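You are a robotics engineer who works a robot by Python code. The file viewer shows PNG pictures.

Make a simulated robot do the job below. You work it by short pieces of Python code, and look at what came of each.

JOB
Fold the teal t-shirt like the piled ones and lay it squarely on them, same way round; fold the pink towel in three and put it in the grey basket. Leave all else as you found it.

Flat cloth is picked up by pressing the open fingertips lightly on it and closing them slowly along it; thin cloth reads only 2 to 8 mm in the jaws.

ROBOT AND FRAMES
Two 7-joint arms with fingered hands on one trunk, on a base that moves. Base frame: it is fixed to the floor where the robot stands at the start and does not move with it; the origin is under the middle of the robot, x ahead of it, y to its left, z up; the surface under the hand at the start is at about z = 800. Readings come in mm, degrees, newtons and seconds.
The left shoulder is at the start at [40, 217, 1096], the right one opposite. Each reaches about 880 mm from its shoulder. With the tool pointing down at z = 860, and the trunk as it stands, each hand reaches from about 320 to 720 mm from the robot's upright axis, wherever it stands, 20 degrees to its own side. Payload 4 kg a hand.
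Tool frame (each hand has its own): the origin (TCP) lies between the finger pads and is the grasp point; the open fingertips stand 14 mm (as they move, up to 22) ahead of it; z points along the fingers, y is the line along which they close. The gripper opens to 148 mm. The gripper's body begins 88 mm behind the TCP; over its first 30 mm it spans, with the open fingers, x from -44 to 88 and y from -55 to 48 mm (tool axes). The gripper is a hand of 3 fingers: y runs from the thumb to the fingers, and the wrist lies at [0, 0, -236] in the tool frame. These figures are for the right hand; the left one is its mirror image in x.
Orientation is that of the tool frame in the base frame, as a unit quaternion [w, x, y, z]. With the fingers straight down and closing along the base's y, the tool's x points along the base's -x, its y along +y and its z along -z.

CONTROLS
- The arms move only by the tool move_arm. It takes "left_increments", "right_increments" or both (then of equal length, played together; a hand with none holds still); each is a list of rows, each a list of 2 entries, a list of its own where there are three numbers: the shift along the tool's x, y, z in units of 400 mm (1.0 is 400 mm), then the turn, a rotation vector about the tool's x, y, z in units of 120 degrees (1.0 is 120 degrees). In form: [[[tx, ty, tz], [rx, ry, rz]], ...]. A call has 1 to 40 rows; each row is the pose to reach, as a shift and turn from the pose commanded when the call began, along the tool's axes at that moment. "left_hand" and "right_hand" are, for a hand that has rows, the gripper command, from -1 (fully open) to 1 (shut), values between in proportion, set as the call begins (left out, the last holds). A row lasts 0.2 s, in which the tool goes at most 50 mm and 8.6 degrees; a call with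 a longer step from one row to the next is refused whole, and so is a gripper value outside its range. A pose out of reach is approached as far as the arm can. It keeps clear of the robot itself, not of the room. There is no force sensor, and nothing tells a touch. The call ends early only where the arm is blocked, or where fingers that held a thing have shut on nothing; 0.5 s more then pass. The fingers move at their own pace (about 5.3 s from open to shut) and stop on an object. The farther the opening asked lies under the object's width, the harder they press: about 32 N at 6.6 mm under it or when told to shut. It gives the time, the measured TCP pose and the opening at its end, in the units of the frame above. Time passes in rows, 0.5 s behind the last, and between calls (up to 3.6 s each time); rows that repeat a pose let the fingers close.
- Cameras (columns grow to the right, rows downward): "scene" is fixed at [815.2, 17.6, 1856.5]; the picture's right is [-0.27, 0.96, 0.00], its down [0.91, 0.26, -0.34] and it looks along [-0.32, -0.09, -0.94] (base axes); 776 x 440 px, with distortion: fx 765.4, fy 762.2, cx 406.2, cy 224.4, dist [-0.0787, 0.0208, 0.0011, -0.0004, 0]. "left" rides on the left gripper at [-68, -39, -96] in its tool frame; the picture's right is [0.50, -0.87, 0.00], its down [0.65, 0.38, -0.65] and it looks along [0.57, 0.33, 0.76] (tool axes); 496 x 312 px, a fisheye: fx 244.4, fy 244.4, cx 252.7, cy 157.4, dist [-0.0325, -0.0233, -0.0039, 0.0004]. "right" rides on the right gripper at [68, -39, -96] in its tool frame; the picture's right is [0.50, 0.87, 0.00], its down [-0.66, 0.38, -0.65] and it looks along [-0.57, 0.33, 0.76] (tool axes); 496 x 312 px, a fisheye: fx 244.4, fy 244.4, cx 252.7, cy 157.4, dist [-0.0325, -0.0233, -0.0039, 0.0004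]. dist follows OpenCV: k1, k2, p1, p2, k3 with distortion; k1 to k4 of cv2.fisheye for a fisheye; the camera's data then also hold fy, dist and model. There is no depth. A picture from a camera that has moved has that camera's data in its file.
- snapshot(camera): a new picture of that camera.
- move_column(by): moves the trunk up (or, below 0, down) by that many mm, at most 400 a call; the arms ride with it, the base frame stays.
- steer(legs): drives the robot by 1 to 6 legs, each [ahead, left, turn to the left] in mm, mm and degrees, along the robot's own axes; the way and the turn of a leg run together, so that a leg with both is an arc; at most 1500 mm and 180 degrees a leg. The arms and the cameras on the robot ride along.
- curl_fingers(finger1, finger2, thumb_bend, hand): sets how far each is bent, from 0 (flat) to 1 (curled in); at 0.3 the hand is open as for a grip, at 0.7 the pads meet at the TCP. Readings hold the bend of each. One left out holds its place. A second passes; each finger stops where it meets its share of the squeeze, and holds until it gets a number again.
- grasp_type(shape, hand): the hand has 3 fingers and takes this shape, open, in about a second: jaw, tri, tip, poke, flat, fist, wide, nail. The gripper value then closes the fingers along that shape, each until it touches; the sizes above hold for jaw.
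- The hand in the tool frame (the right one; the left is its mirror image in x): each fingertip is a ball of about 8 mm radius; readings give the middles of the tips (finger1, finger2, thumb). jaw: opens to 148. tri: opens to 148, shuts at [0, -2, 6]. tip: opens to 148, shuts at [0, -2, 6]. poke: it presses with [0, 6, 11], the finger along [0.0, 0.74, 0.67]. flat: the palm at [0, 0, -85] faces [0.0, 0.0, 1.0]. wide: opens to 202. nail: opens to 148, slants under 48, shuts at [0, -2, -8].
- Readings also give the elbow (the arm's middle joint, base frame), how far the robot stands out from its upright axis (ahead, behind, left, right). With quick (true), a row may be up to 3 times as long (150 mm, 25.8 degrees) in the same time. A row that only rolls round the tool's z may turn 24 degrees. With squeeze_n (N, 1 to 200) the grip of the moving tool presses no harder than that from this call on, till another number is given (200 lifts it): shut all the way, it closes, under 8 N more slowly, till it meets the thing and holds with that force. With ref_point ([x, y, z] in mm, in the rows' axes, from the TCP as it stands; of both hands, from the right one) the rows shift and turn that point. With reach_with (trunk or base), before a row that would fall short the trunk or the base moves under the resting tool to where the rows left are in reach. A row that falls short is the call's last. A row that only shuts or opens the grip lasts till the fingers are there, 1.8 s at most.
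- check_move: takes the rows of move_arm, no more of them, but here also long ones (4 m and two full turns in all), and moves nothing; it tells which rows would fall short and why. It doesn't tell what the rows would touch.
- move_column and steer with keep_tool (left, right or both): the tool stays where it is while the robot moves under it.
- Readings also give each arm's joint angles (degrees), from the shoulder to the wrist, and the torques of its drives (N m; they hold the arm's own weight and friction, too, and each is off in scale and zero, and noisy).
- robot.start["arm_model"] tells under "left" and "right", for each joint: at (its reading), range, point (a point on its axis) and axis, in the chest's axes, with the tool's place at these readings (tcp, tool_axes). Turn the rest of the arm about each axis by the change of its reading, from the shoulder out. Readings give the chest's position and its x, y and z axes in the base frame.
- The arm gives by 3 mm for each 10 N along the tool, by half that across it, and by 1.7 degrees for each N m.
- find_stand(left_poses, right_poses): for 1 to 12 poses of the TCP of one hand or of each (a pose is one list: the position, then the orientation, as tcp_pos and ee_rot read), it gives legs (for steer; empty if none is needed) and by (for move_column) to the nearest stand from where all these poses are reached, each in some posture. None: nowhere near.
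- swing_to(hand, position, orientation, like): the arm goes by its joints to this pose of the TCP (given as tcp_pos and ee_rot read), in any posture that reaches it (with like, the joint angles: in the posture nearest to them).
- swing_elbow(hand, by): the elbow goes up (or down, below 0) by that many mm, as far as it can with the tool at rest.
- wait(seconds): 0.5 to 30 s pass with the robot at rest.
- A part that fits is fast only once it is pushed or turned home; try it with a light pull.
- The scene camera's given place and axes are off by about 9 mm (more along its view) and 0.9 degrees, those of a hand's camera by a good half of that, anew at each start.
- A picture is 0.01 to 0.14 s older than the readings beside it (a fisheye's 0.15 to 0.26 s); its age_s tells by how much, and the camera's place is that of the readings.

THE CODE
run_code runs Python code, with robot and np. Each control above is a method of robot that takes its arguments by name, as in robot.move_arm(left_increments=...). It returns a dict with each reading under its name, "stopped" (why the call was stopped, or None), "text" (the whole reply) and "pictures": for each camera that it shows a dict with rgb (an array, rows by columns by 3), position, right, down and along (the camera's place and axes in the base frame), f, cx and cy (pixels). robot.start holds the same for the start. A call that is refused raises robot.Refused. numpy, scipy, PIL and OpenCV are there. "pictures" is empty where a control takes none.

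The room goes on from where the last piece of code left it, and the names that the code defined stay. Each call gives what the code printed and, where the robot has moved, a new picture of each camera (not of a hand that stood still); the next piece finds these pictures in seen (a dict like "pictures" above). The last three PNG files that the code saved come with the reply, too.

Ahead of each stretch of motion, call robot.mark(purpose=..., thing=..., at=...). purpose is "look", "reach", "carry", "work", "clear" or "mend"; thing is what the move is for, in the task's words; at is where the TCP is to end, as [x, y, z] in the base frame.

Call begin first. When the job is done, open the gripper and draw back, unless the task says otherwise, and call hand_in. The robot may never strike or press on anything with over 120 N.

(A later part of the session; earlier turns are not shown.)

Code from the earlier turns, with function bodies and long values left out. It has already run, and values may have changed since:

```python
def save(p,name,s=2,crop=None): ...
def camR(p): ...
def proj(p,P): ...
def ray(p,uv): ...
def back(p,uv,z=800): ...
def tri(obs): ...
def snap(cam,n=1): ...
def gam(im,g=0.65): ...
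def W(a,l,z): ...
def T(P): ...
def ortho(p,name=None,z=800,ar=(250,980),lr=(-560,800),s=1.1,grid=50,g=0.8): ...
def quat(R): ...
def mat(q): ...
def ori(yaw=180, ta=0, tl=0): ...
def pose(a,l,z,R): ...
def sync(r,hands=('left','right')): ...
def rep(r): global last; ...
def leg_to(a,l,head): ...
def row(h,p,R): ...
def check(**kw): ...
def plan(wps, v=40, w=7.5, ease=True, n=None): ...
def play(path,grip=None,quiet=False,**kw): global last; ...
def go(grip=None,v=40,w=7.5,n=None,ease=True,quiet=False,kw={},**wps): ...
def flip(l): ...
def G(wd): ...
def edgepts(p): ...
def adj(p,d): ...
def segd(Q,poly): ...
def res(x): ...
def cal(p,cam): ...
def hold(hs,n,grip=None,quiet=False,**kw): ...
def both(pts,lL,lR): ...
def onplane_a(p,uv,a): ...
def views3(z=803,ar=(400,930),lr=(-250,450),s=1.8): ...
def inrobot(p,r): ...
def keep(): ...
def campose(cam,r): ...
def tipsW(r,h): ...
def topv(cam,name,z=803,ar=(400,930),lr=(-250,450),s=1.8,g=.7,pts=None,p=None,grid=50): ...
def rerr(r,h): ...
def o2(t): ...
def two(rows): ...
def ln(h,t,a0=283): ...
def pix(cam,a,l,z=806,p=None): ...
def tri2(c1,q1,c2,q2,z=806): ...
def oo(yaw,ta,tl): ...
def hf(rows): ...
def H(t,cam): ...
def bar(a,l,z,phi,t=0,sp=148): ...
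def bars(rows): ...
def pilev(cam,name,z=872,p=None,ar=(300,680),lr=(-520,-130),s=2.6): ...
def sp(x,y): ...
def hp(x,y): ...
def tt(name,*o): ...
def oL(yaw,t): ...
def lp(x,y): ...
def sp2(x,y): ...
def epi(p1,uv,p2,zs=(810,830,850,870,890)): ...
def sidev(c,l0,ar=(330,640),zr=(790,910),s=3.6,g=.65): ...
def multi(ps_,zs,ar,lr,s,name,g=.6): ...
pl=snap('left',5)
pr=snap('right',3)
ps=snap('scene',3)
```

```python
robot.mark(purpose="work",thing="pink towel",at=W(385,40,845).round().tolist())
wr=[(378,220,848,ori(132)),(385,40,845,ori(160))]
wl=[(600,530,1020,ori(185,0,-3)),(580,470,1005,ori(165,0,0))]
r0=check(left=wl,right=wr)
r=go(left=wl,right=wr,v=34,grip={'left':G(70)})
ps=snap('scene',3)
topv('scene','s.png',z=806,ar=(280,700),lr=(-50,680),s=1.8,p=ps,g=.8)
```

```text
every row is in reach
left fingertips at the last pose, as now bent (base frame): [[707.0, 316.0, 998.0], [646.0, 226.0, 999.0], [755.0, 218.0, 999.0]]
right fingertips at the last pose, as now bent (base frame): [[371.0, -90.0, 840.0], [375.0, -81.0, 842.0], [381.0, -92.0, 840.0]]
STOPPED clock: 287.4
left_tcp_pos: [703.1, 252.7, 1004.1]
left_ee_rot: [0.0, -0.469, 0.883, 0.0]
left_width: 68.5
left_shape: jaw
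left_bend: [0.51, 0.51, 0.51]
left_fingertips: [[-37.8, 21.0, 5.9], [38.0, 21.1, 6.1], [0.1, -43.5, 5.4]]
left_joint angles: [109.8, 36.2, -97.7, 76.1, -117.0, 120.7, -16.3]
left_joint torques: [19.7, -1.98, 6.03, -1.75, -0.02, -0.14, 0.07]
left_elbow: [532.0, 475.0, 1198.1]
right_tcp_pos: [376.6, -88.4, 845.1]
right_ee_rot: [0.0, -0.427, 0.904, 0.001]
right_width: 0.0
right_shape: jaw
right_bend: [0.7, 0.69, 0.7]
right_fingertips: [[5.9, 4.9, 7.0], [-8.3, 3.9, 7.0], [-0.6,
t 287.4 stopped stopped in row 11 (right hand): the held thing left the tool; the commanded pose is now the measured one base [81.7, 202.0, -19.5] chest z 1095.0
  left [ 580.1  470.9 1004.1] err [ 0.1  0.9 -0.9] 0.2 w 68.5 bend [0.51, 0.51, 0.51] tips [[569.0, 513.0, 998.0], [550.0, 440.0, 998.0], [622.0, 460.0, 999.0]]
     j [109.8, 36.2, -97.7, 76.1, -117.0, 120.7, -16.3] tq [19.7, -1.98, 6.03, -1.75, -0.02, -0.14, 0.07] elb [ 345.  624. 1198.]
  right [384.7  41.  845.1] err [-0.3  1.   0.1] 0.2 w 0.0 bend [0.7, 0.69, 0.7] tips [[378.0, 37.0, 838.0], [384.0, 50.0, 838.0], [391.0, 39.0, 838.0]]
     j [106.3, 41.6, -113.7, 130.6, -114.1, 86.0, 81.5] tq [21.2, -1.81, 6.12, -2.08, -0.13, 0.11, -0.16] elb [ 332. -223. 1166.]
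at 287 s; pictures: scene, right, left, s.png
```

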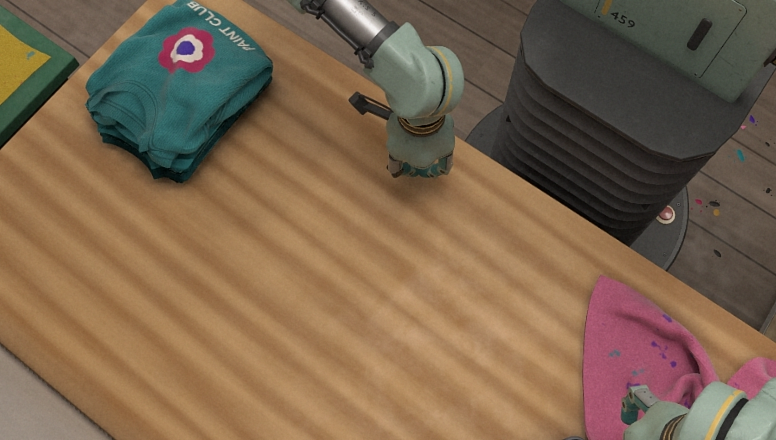

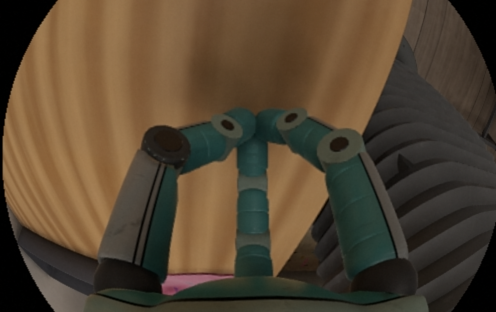

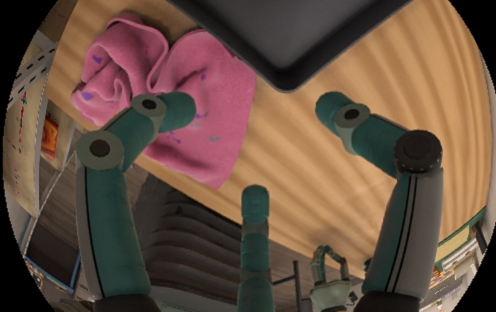

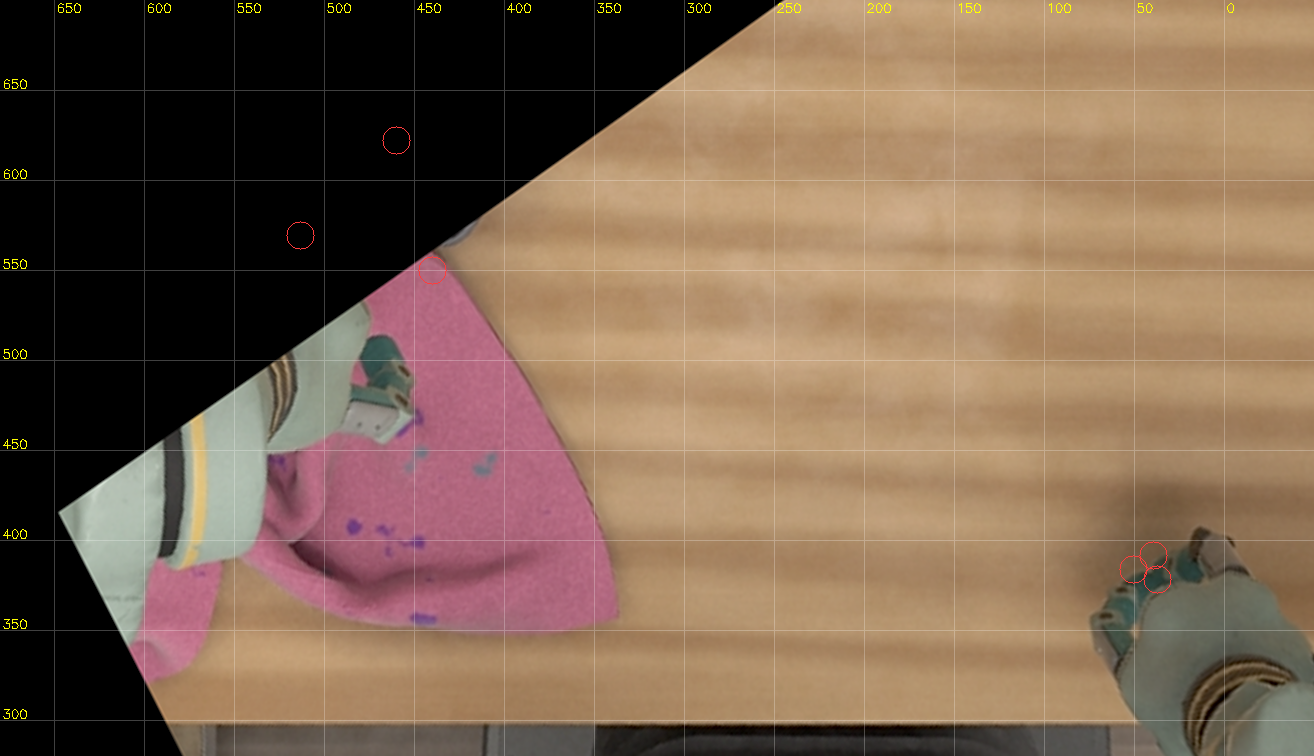

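```python
keep()
robot.mark(purpose="mend",thing="pink towel",at=W(373,369,814).round().tolist())
wr=[(382,200,880,ori(168)),(375,345,875,ori(174)),(373,368,848,ori(175))]
r0=check(right=wr+[(373,369,813,ori(175))])
if r0['text'].startswith('every'):
    r=go(right=wr,v=[42,40,20],grip=G(52))
    topv('right','r.png',z=804,ar=(300,460),lr=(300,460),s=5.5,grid=20,p=snap('right',3))
```

```text
every row is in reach
right fingertips at the last pose, as now bent (base frame): [[467.0, 222.0, 807.0], [474.0, 234.0, 807.0], [481.0, 222.0, 807.0]]
t 290.2 stopped None base [81.7, 202.0, -19.5] chest z 1094.7
  left [ 579.9  471.4 1004.2] err [-0.2  0.5  0.1] 0.1 w 68.5 bend [0.51, 0.51, 0.51] tips [[569.0, 513.0, 998.0], [550.0, 440.0, 998.0], [622.0, 460.0, 999.0]]
     j [109.9, 36.1, -97.7, 76.1, -117.0, 120.8, -16.2] tq [20.07, -2.46, 5.98, -1.56, -0.15, -0.13, 0.05] elb [ 345.  623. 1198.]
  right [372.6 368.4 848.2] err [-0.4  0.4  0.2] 0.3 w 50.6 bend [0.56, 0.56, 0.56] tips [[353.0, 341.0, 842.0], [358.0, 399.0, 842.0], [407.0, 365.0, 843.0]]
     j [101.3, -11.3, -103.3, 94.1, -105.8, 88.4, 81.7] tq [22.73, 3.72, 6.96, -2.77, -0.16, -0.05, -0.17] elb [ 396.  100. 1158.]
at 290 s; pictures: scene, right, r.png
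```

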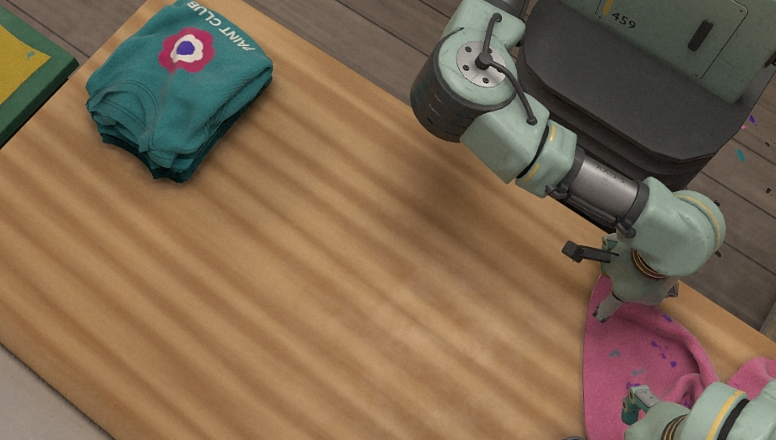

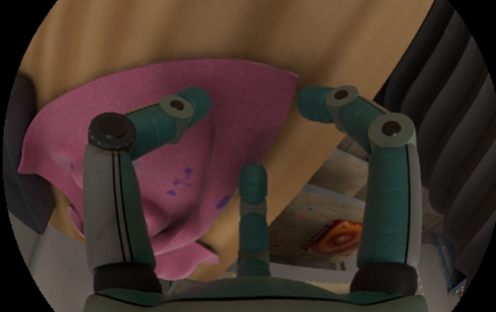

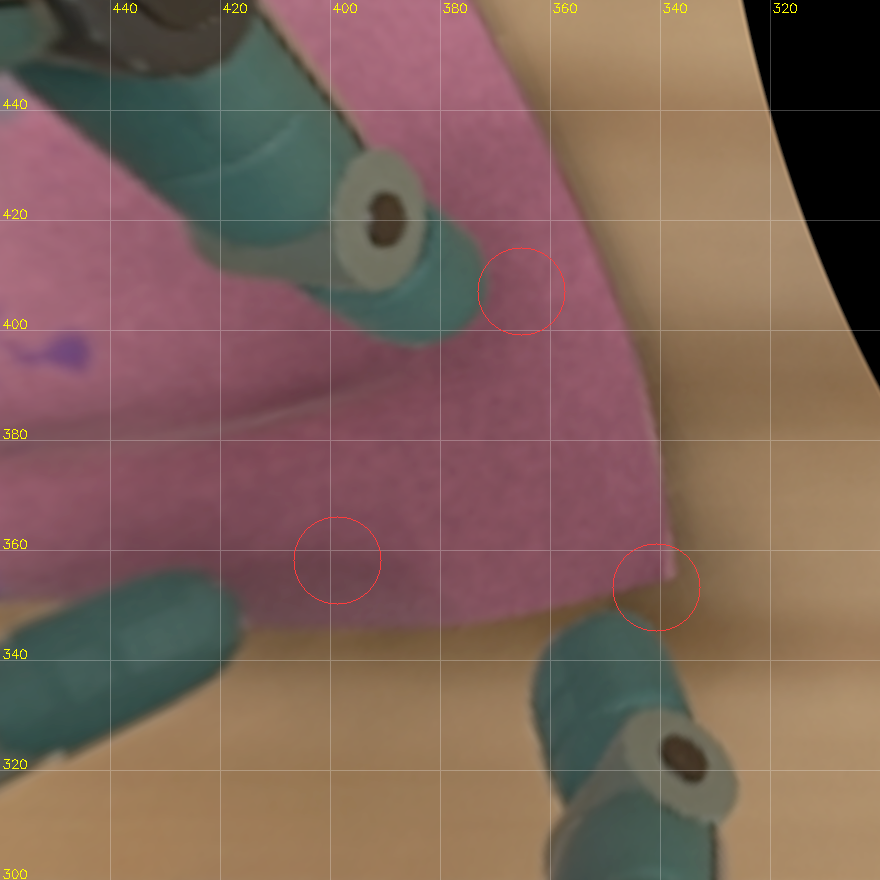

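```python
go(right=[(378,370,813,ori(175))],v=13)
go(right=[(378,370,813,ori(175))],n=9,ease=False,grip=1)
pr=snap('right',3)
save(gam(pr['rgb'],.6),'r.png',6,crop=(160,60,350,210))
```

```text
t 291.6 stopped None base [81.7, 202.0, -19.5] chest z 1094.8
  left [ 579.4  471.4 1004.4] err [-0.7  0.5  0.3] 0.1 w 68.5 bend [0.51, 0.51, 0.51] tips [[569.0, 513.0, 998.0], [549.0, 440.0, 998.0], [621.0, 460.0, 999.0]]
     j [109.8, 36.1, -97.7, 76.0, -117.0, 120.7, -16.3] tq [19.01, -3.0, 5.98, -2.5, -0.14, -0.23, 0.05] elb [ 345.  623. 1198.]
  right [377.5 370.9 816.8] err [-0.5  0.9  3.8] 0.2 w 51.6 bend [0.56, 0.56, 0.56] tips [[358.0, 343.0, 811.0], [363.0, 401.0, 811.0], [412.0, 368.0, 811.0]]
     j [97.9, -12.1, -105.9, 92.0, -107.9, 86.0, 82.0] tq [18.69, 1.05, 3.96, -3.17, -0.48, -0.22, -0.23] elb [ 398.  103. 1136.]
t 296.0 stopped None base [81.7, 202.0, -19.5] chest z 1094.7
  left [ 579.8  471.5 1004.2] err [-0.2  0.7  0.1] 0.1 w 68.5 bend [0.51, 0.51, 0.51] tips [[569.0, 513.0, 998.0], [550.0, 440.0, 998.0], [622.0, 460.0, 999.0]]
     j [109.9, 36.1, -97.7, 76.0, -117.0, 120.8, -16.2] tq [19.89, -2.44, 5.85, -1.81, -0.18, -0.16, 0.08] elb [ 345.  623. 1198.]
  right [378.9 371.  815.5] err [0.9 1.  2.5] 0.3 w 12.0 bend [0.68, 0.69, 0.68] tips [[371.0, 362.0, 811.0], [372.0, 381.0, 811.0], [387.0, 371.0, 811.0]]
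     j [97.8, -12.0, -106.0, 92.2, -108.2, 85.8, 82.2] tq [19.81, 1.37, 5.1, -1.75, 0.27, 0.04, -0.13] elb [ 398.  103. 1135.]
at 296 s; pictures: scene, right, r.png
```

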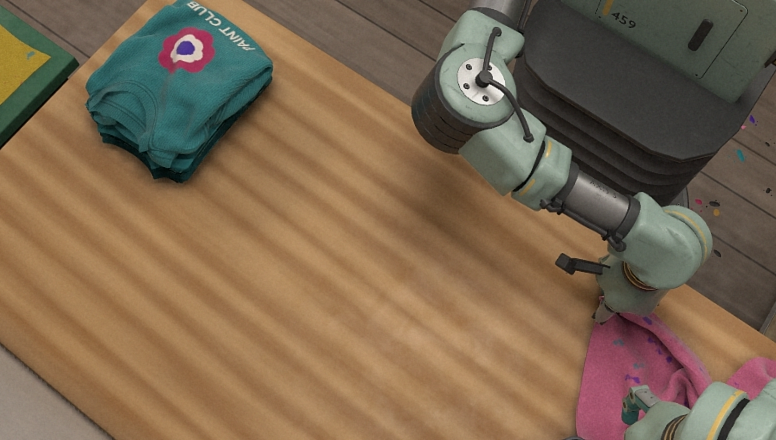

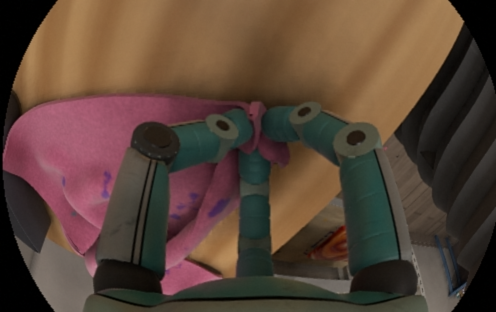

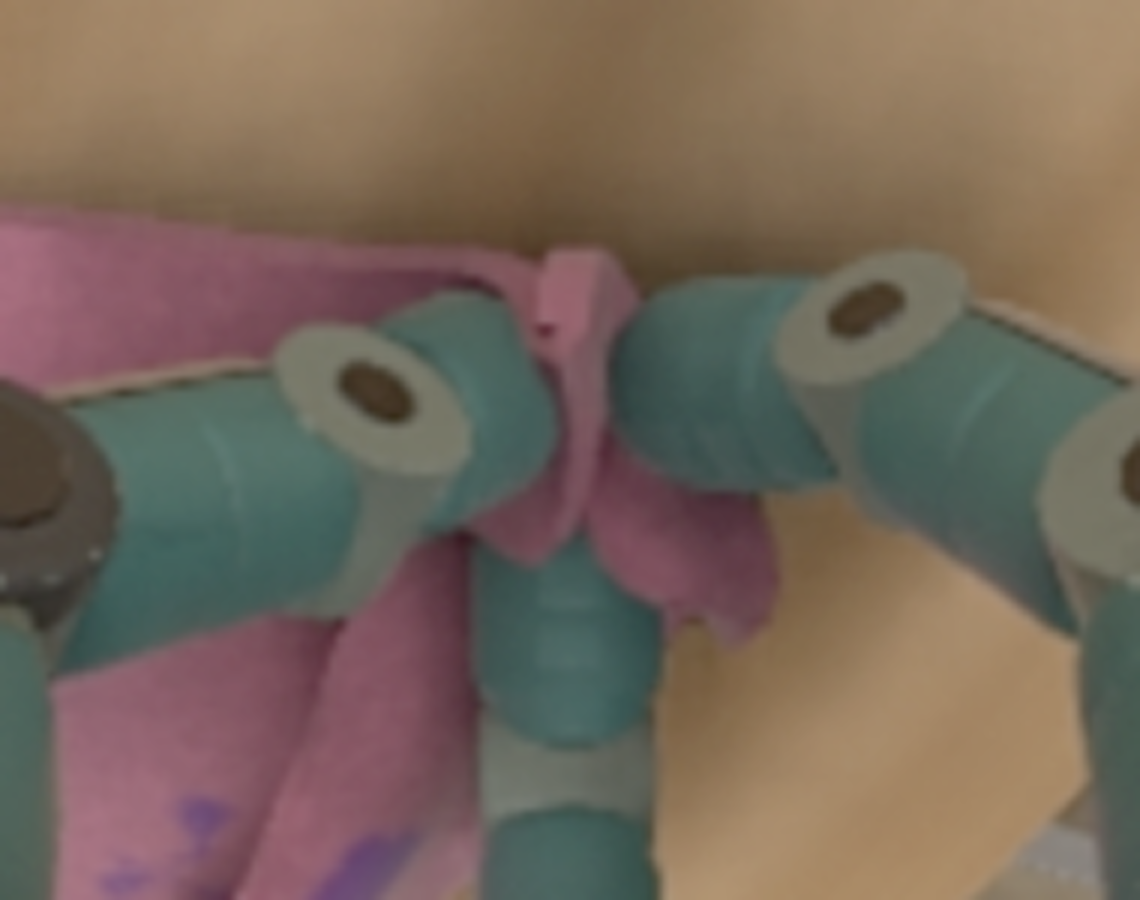

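```python
keep()
robot.mark(purpose="work",thing="pink towel",at=W(395,60,842).round().tolist())
wr=[(380,350,836,ori(177)),(388,220,842,ori(188)),(395,60,842,ori(200))]
r0=check(right=wr)
r=go(right=wr,v=[20,30,30])
ps=snap('scene',3); pl=snap('left',3)
topv('scene','s.png',z=806,ar=(280,700),lr=(-50,680),s=1.8,p=ps,g=.8)
save(gam(pl['rgb'],.8),'l.png',2.6)
```

```text
every row is in reach
right fingertips at the last pose, as now bent (base frame): [[386.0, -84.0, 838.0], [386.0, -64.0, 838.0], [401.0, -74.0, 838.0]]
t 299.3 stopped None base [81.7, 202.0, -19.5] chest z 1095.3
  left [ 580.1  470.9 1004.2] err [0.  0.  0.1] 0.0 w 68.5 bend [0.51, 0.51, 0.51] tips [[569.0, 513.0, 998.0], [550.0, 440.0, 998.0], [622.0, 460.0, 999.0]]
     j [109.8, 36.2, -97.6, 76.1, -117.0, 120.7, -16.2] tq [19.68, -2.22, 5.73, -1.36, -0.18, -0.17, 0.1] elb [ 345.  624. 1198.]
  right [394.6  59.7 842. ] err [-0.4 -0.3  0. ] 0.1 w 11.6 bend [0.69, 0.69, 0.68] tips [[390.0, 47.0, 838.0], [385.0, 68.0, 837.0], [403.0, 63.0, 838.0]]
     j [109.3, 36.4, -118.5, 127.7, -110.2, 79.7, 44.3] tq [21.73, -2.02, 6.43, -2.26, -0.03, 0.06, -0.18] elb [ 346. -197. 1185.]
at 299 s; pictures: scene, right, s.png, l.png
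```

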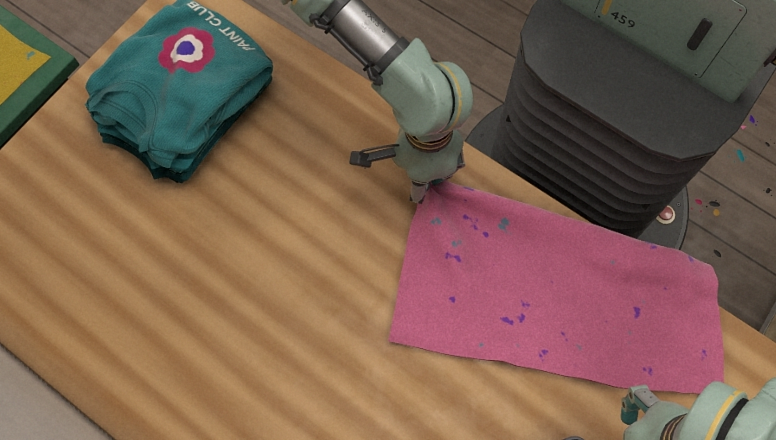

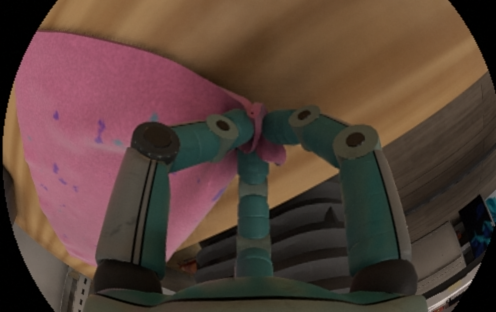

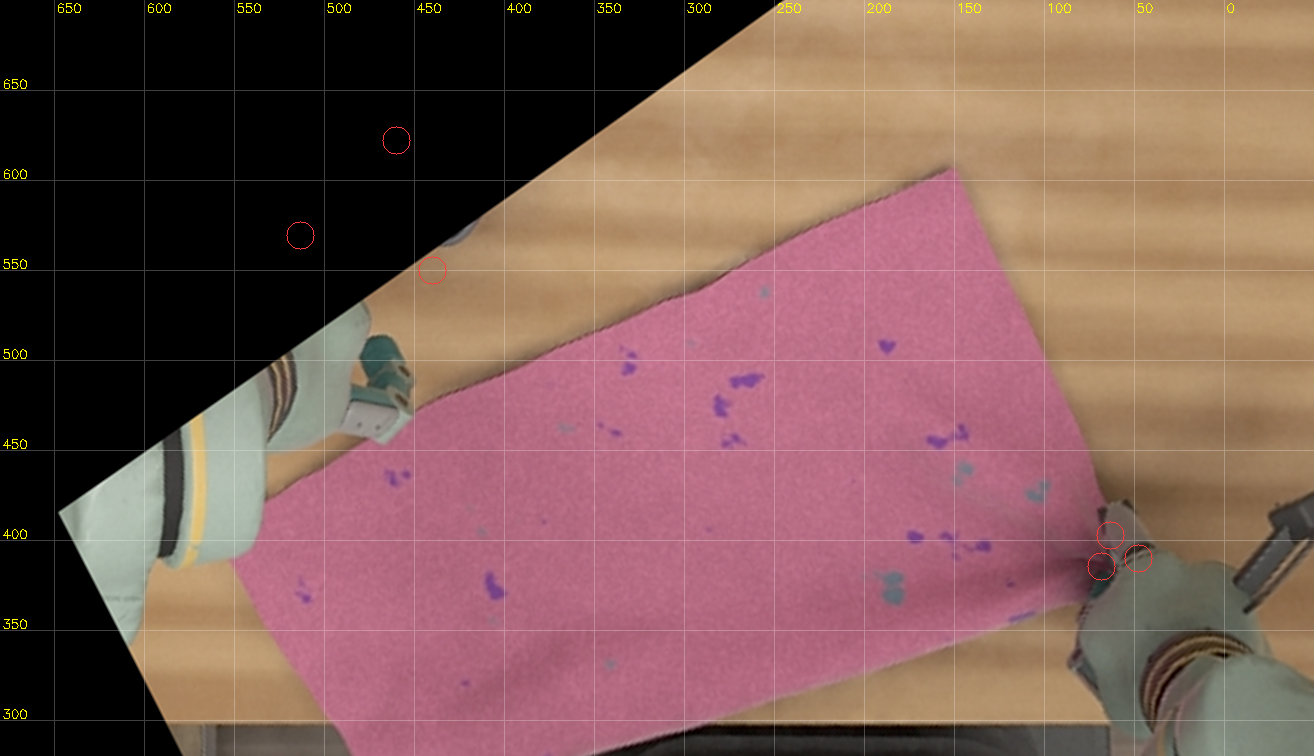

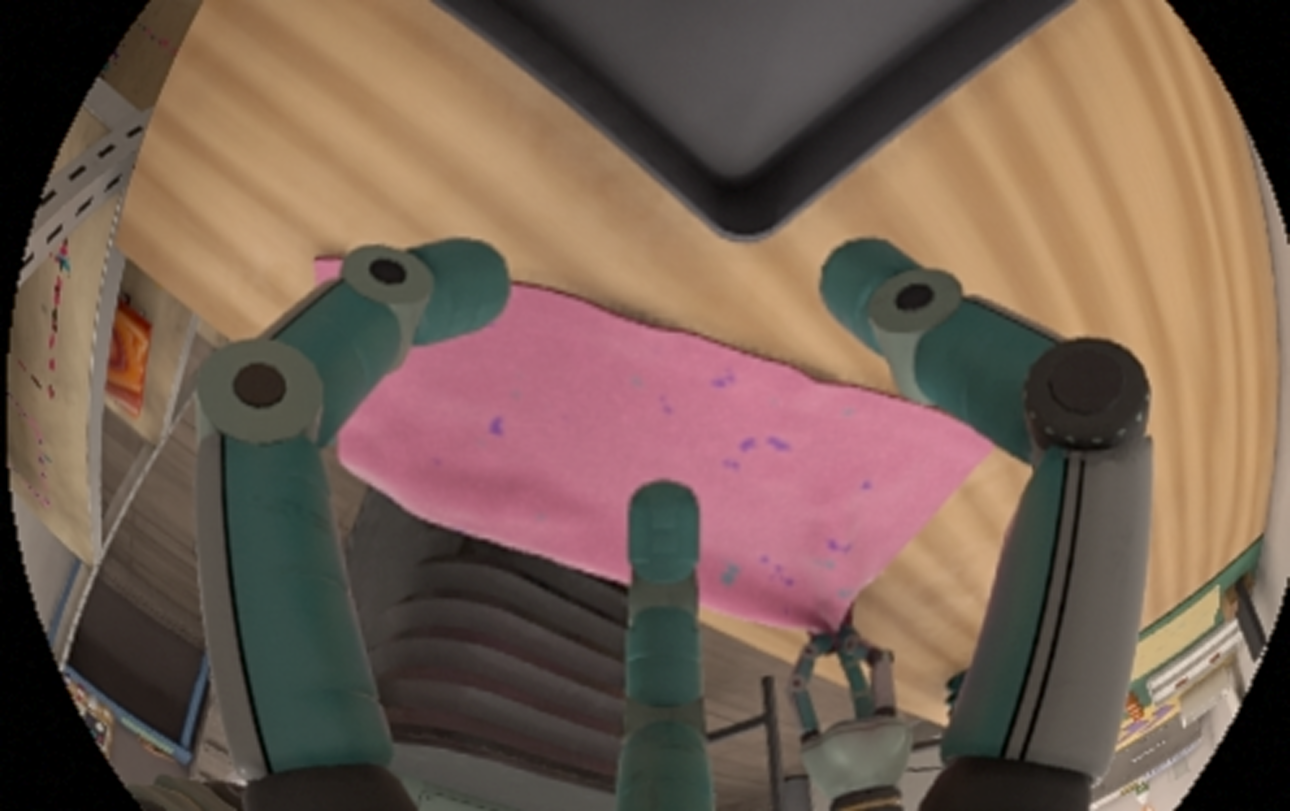

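```python
keep()
cs=cal(ps,'scene'); cl=cal(pl,'left')
print('C2',T(back(cs,np.array([[390.,342.]]),804)),'C3',T(back(cl,np.array([[315/2.6,258/2.6]]),804)))
robot.mark(purpose="reach",thing="pink towel",at=W(571,164,814).round().tolist())
wl=[(576,300,945,ori(162)),(572,180,878,ori(160)),(571,164,848,ori(160))]
r0=check(left=wl+[(571,164,813,ori(160))])
if r0['text'].startswith('every'):
    r=go(left=wl,v=[42,40,20],grip=G(52))
    pl=snap('left',3)
    topv('left','l.png',z=804,ar=(490,650),lr=(90,250),s=5.5,grid=20,p=pl)
```

```text
C2 [606.51380084 153.175192   804.        ] C3 [404.7044962  566.06601644 804.        ]
every row is in reach
left fingertips at the last pose, as now bent (base frame): [[600.0, 9.0, 807.0], [553.0, -48.0, 807.0], [626.0, -60.0, 807.0]]
t 302.9 stopped None base [81.7, 202.0, -19.5] chest z 1094.3
  left [570.4 165.  848.1] err [-0.6  1.   0.1] 0.2 w 51.1 bend [0.56, 0.56, 0.56] tips [[565.0, 198.0, 842.0], [545.0, 143.0, 842.0], [603.0, 154.0, 842.0]]
     j [90.4, -0.1, -92.4, 63.7, -122.7, 106.4, 10.1] tq [21.4, -0.93, 5.23, -0.47, -0.21, -0.21, 0.06] elb [ 414.  402. 1096.]
  right [394.6  58.8 841.8] err [-0.4 -1.2 -0.2] 0.3 w 11.6 bend [0.69, 0.69, 0.68] tips [[390.0, 47.0, 838.0], [385.0, 67.0, 837.0], [403.0, 62.0, 838.0]]
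     j [109.5, 36.3, -118.4, 127.8, -110.1, 79.8, 44.3] tq [21.94, -0.58, 6.09, -1.77, -0.04, 0.02, -0.25] elb [ 346. -196. 1185.]
at 303 s; pictures: scene, left, l.png
```

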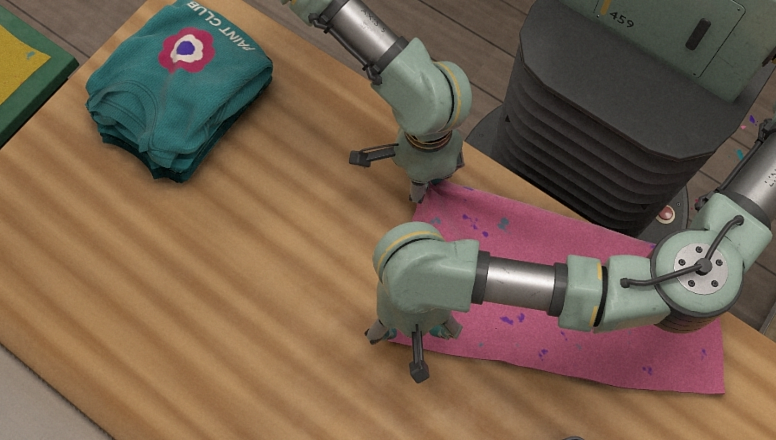

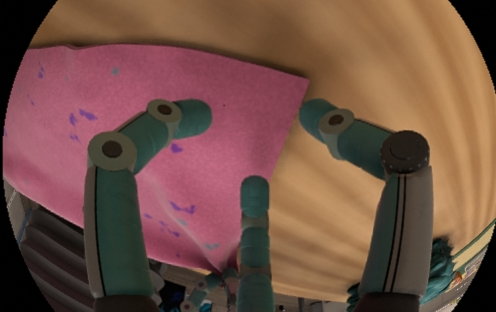

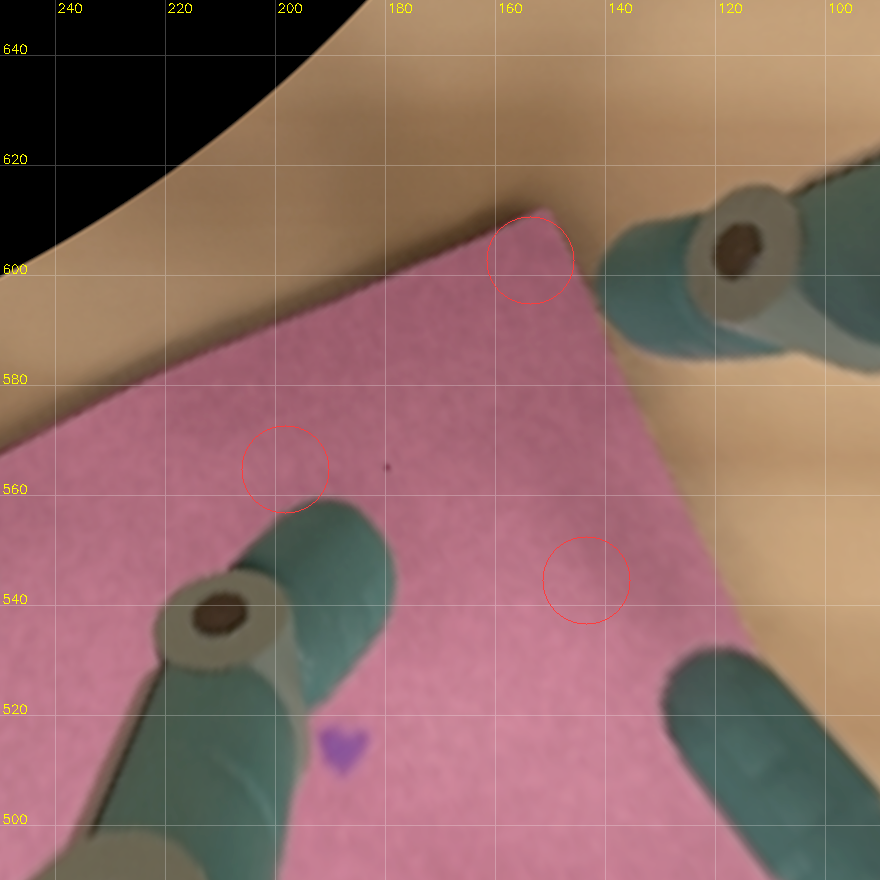

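```python
go(left=[(573,163.5,813.5,ori(160))],v=13,quiet=True)
r=go(left=[(559,158,813.5,ori(160))],n=8,ease=False,grip=1)
```

```text
t 306.4 stopped None base [81.8, 202.0, -19.5] chest z 1094.3
  left [559.7 159.1 817.8] err [0.7 1.1 4.3] 0.4 w 1.4 bend [0.66, 0.65, 0.7] tips [[558.0, 174.0, 811.0], [548.0, 149.0, 811.0], [568.0, 157.0, 809.0]]
     j [87.3, -0.1, -93.1, 66.0, -124.3, 103.7, 13.9] tq [16.45, -1.31, 3.24, 0.24, 0.51, 0.01, 0.11] elb [ 415.  402. 1076.]
  right [394.4  59.  842. ] err [-0.6 -1.   0. ] 0.1 w 11.6 bend [0.69, 0.69, 0.68] tips [[390.0, 47.0, 838.0], [385.0, 67.0, 837.0], [402.0, 62.0, 838.0]]
     j [109.5, 36.3, -118.4, 127.7, -110.1, 79.8, 44.3] tq [21.48, -0.9, 6.1, -1.86, 0.01, 0.02, -0.19] elb [ 346. -196. 1185.]
at 306 s; pictures: scene, left
```

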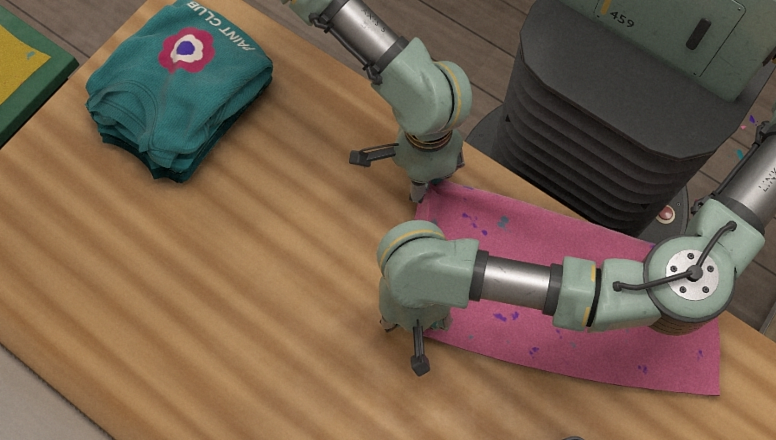

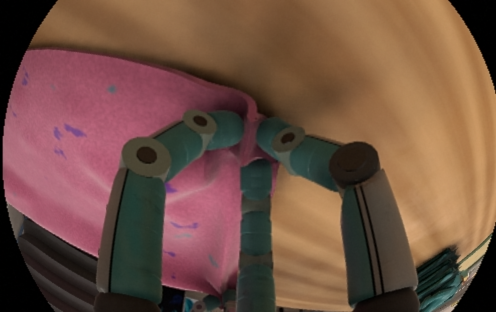

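```python
keep()
robot.mark(purpose="work",thing="pink towel",at=W(595,-115,835).round().tolist())
wl=[(562,148,832,ori(158)),(572,108,836,ori(150))]
wr=[(392,56,839,ori(198)),(384,48,836,ori(190))]
r0=check(left=wl,right=wr)
r=go(left=wl,right=wr,v=[14,20])
pl=snap('left',2)
save(gam(pl['rgb'],.6),'l.png',6,crop=(160,60,350,210))
```

```text
every row is in reach
left fingertips at the last pose, as now bent (base frame): [[581.0, -72.0, 829.0], [559.0, -89.0, 829.0], [580.0, -92.0, 828.0]]
right fingertips at the last pose, as now bent (base frame): [[369.0, -89.0, 832.0], [374.0, -69.0, 832.0], [386.0, -83.0, 832.0]]
t 308.4 stopped None base [81.7, 202.0, -19.5] chest z 1094.3
  left [571.1 108.4 836.1] err [-0.9  0.4  0.1] 0.3 w 2.0 bend [0.68, 0.68, 0.7] tips [[570.0, 121.0, 830.0], [559.0, 103.0, 830.0], [575.0, 106.0, 830.0]]
     j [89.8, -10.3, -94.5, 50.5, -120.2, 104.0, -2.1] tq [21.54, -0.85, 4.34, -1.05, -0.34, -0.23, 0.03] elb [ 404.  338. 1091.]
  right [384.4  46.9 835.9] err [ 0.4 -1.1 -0.1] 0.2 w 11.7 bend [0.69, 0.69, 0.68] tips [[378.0, 36.0, 832.0], [377.0, 57.0, 831.0], [393.0, 49.0, 832.0]]
     j [108.3, 38.8, -118.2, 130.3, -112.8, 80.9, 54.8] tq [21.87, -2.21, 6.1, -1.7, 0.27, 0.15, -0.16] elb [ 339. -210. 1176.]
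at 308 s; pictures: scene, right, left, l.png
```

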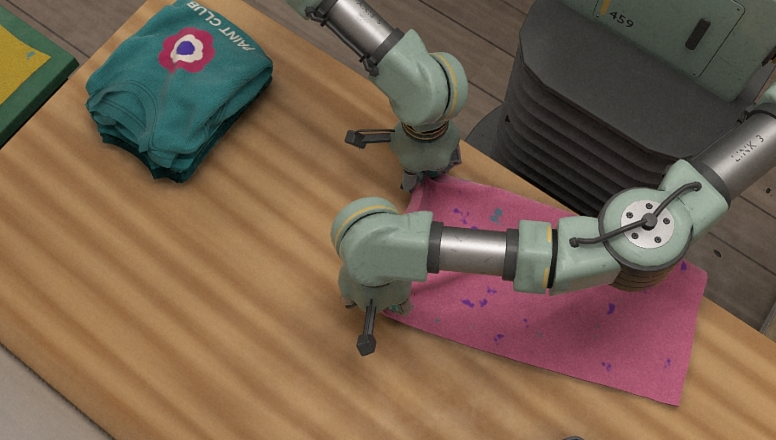

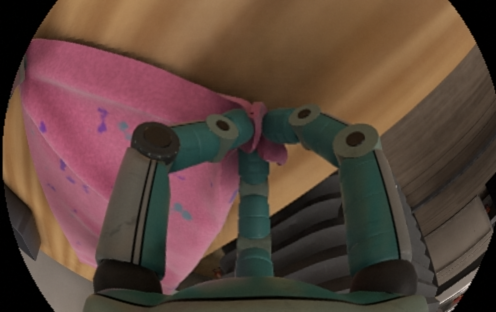

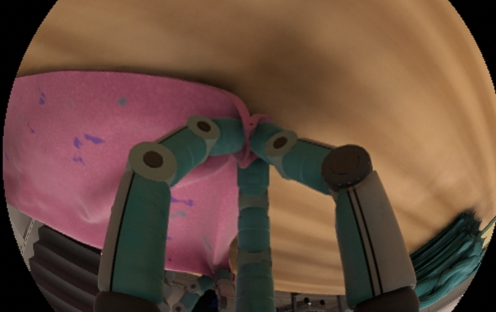

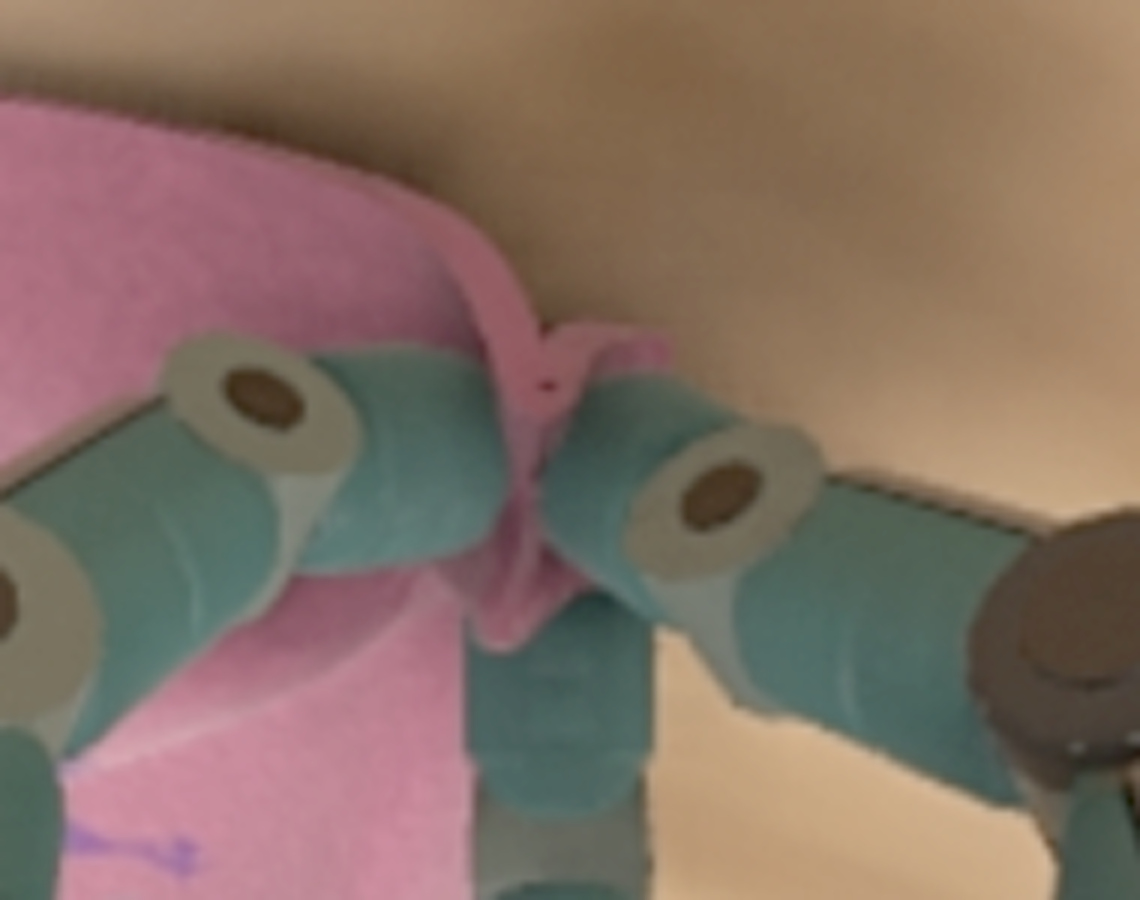

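```python
r=robot.steer(legs=[leg_to(40,66,-19.3)]); sync(r); rep(r); print(T(np.r_[r['robot x, y, heading'][:2],0]))
ps=snap('scene',3)
topv('scene','s.png',z=806,ar=(280,700),lr=(-250,480),s=1.8,p=ps,g=.8)
check(left=[(590,-100,836,ori(135,0,-6))],right=[(393,-100,836,ori(172))])
```

```text
t 310.6 stopped None base [56.8, 49.5, -19.1] chest z 1094.3
  left [602.2 -39.2 836.2] err [0. 0. 0.] 0.0 w 2.0 bend [0.68, 0.68, 0.7] tips [[601.0, -27.0, 831.0], [590.0, -45.0, 830.0], [607.0, -42.0, 830.0]]
     j [89.8, -10.2, -94.5, 50.6, -120.2, 104.0, -2.0] tq [21.94, -1.17, 4.43, -1.03, -0.36, -0.19, 0.03] elb [ 434.  189. 1091.]
  right [ 415.4 -100.3  836.3] err [0. 0. 0.] 0.0 w 11.7 bend [0.69, 0.69, 0.68] tips [[409.0, -112.0, 832.0], [408.0, -91.0, 832.0], [424.0, -99.0, 832.0]]
     j [108.3, 38.6, -118.0, 130.4, -112.8, 81.0, 55.0] tq [21.86, -0.71, 5.53, -0.88, 0.07, 0.07, -0.24] elb [ 373. -357. 1176.]
[37.24743161 65.49136461  0.        ]
every row is in reach
left fingertips at the last pose, as now bent (base frame): [[529.0, -279.0, 829.0], [510.0, -288.0, 830.0], [525.0, -295.0, 830.0]]
right fingertips at the last pose, as now bent (base frame): [[327.0, -229.0, 832.0], [338.0, -212.0, 832.0], [345.0, -228.0, 832.0]]
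at 311 s; pictures: scene, right, left, s.png
```

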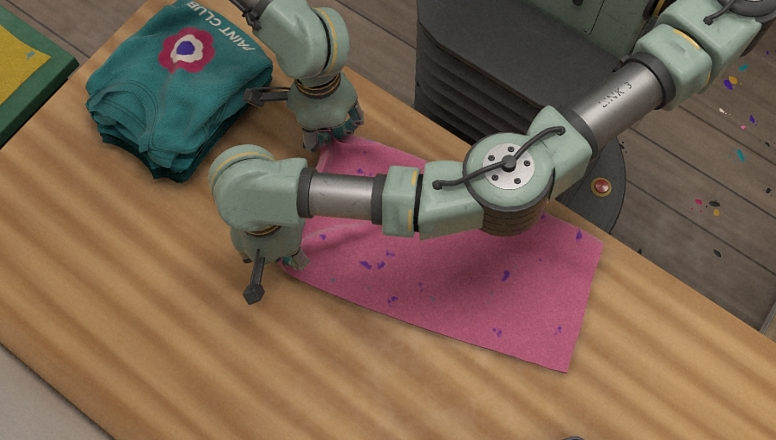

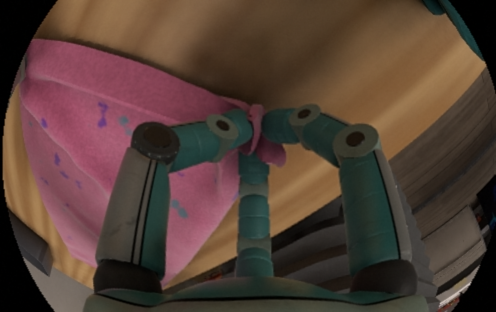

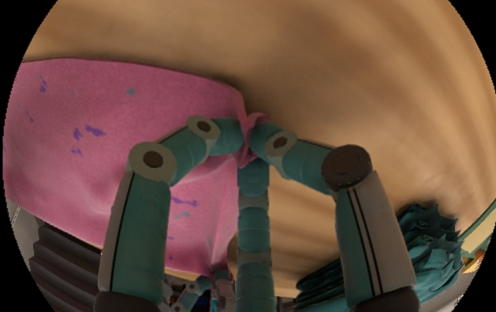

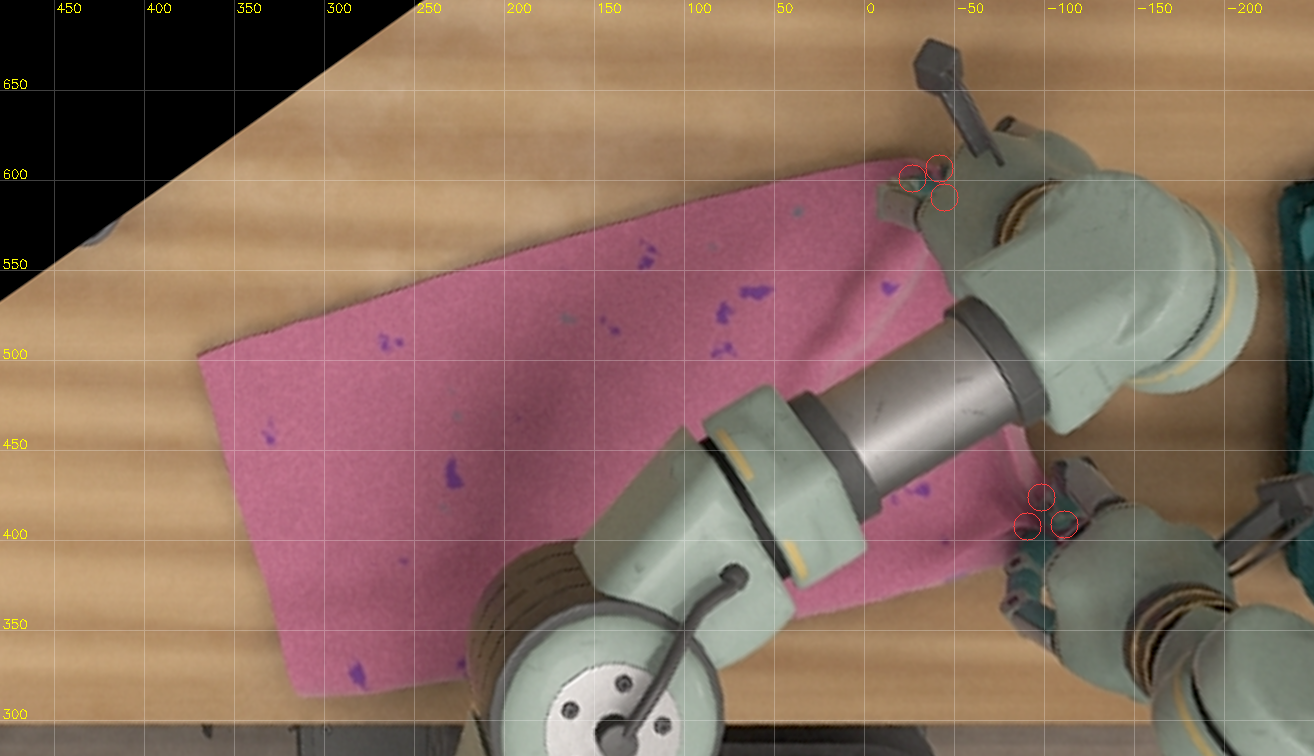

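```python
keep()
ps=snap('scene',8); pr=snap('right',6); pl=snap('left',6)
save(gam(ps['rgb'],.8),'s.png',8,crop=(490,190,630,320))
save(gam(H(299.3,'scene')['rgb'],.8),'l.png',4,crop=(380,160,740,410))
save(gam(pr['rgb'],.7),'r.png',4.4,crop=(0,20,300,300))
```

```text
at 311 s; pictures: s.png, l.png, r.png
```

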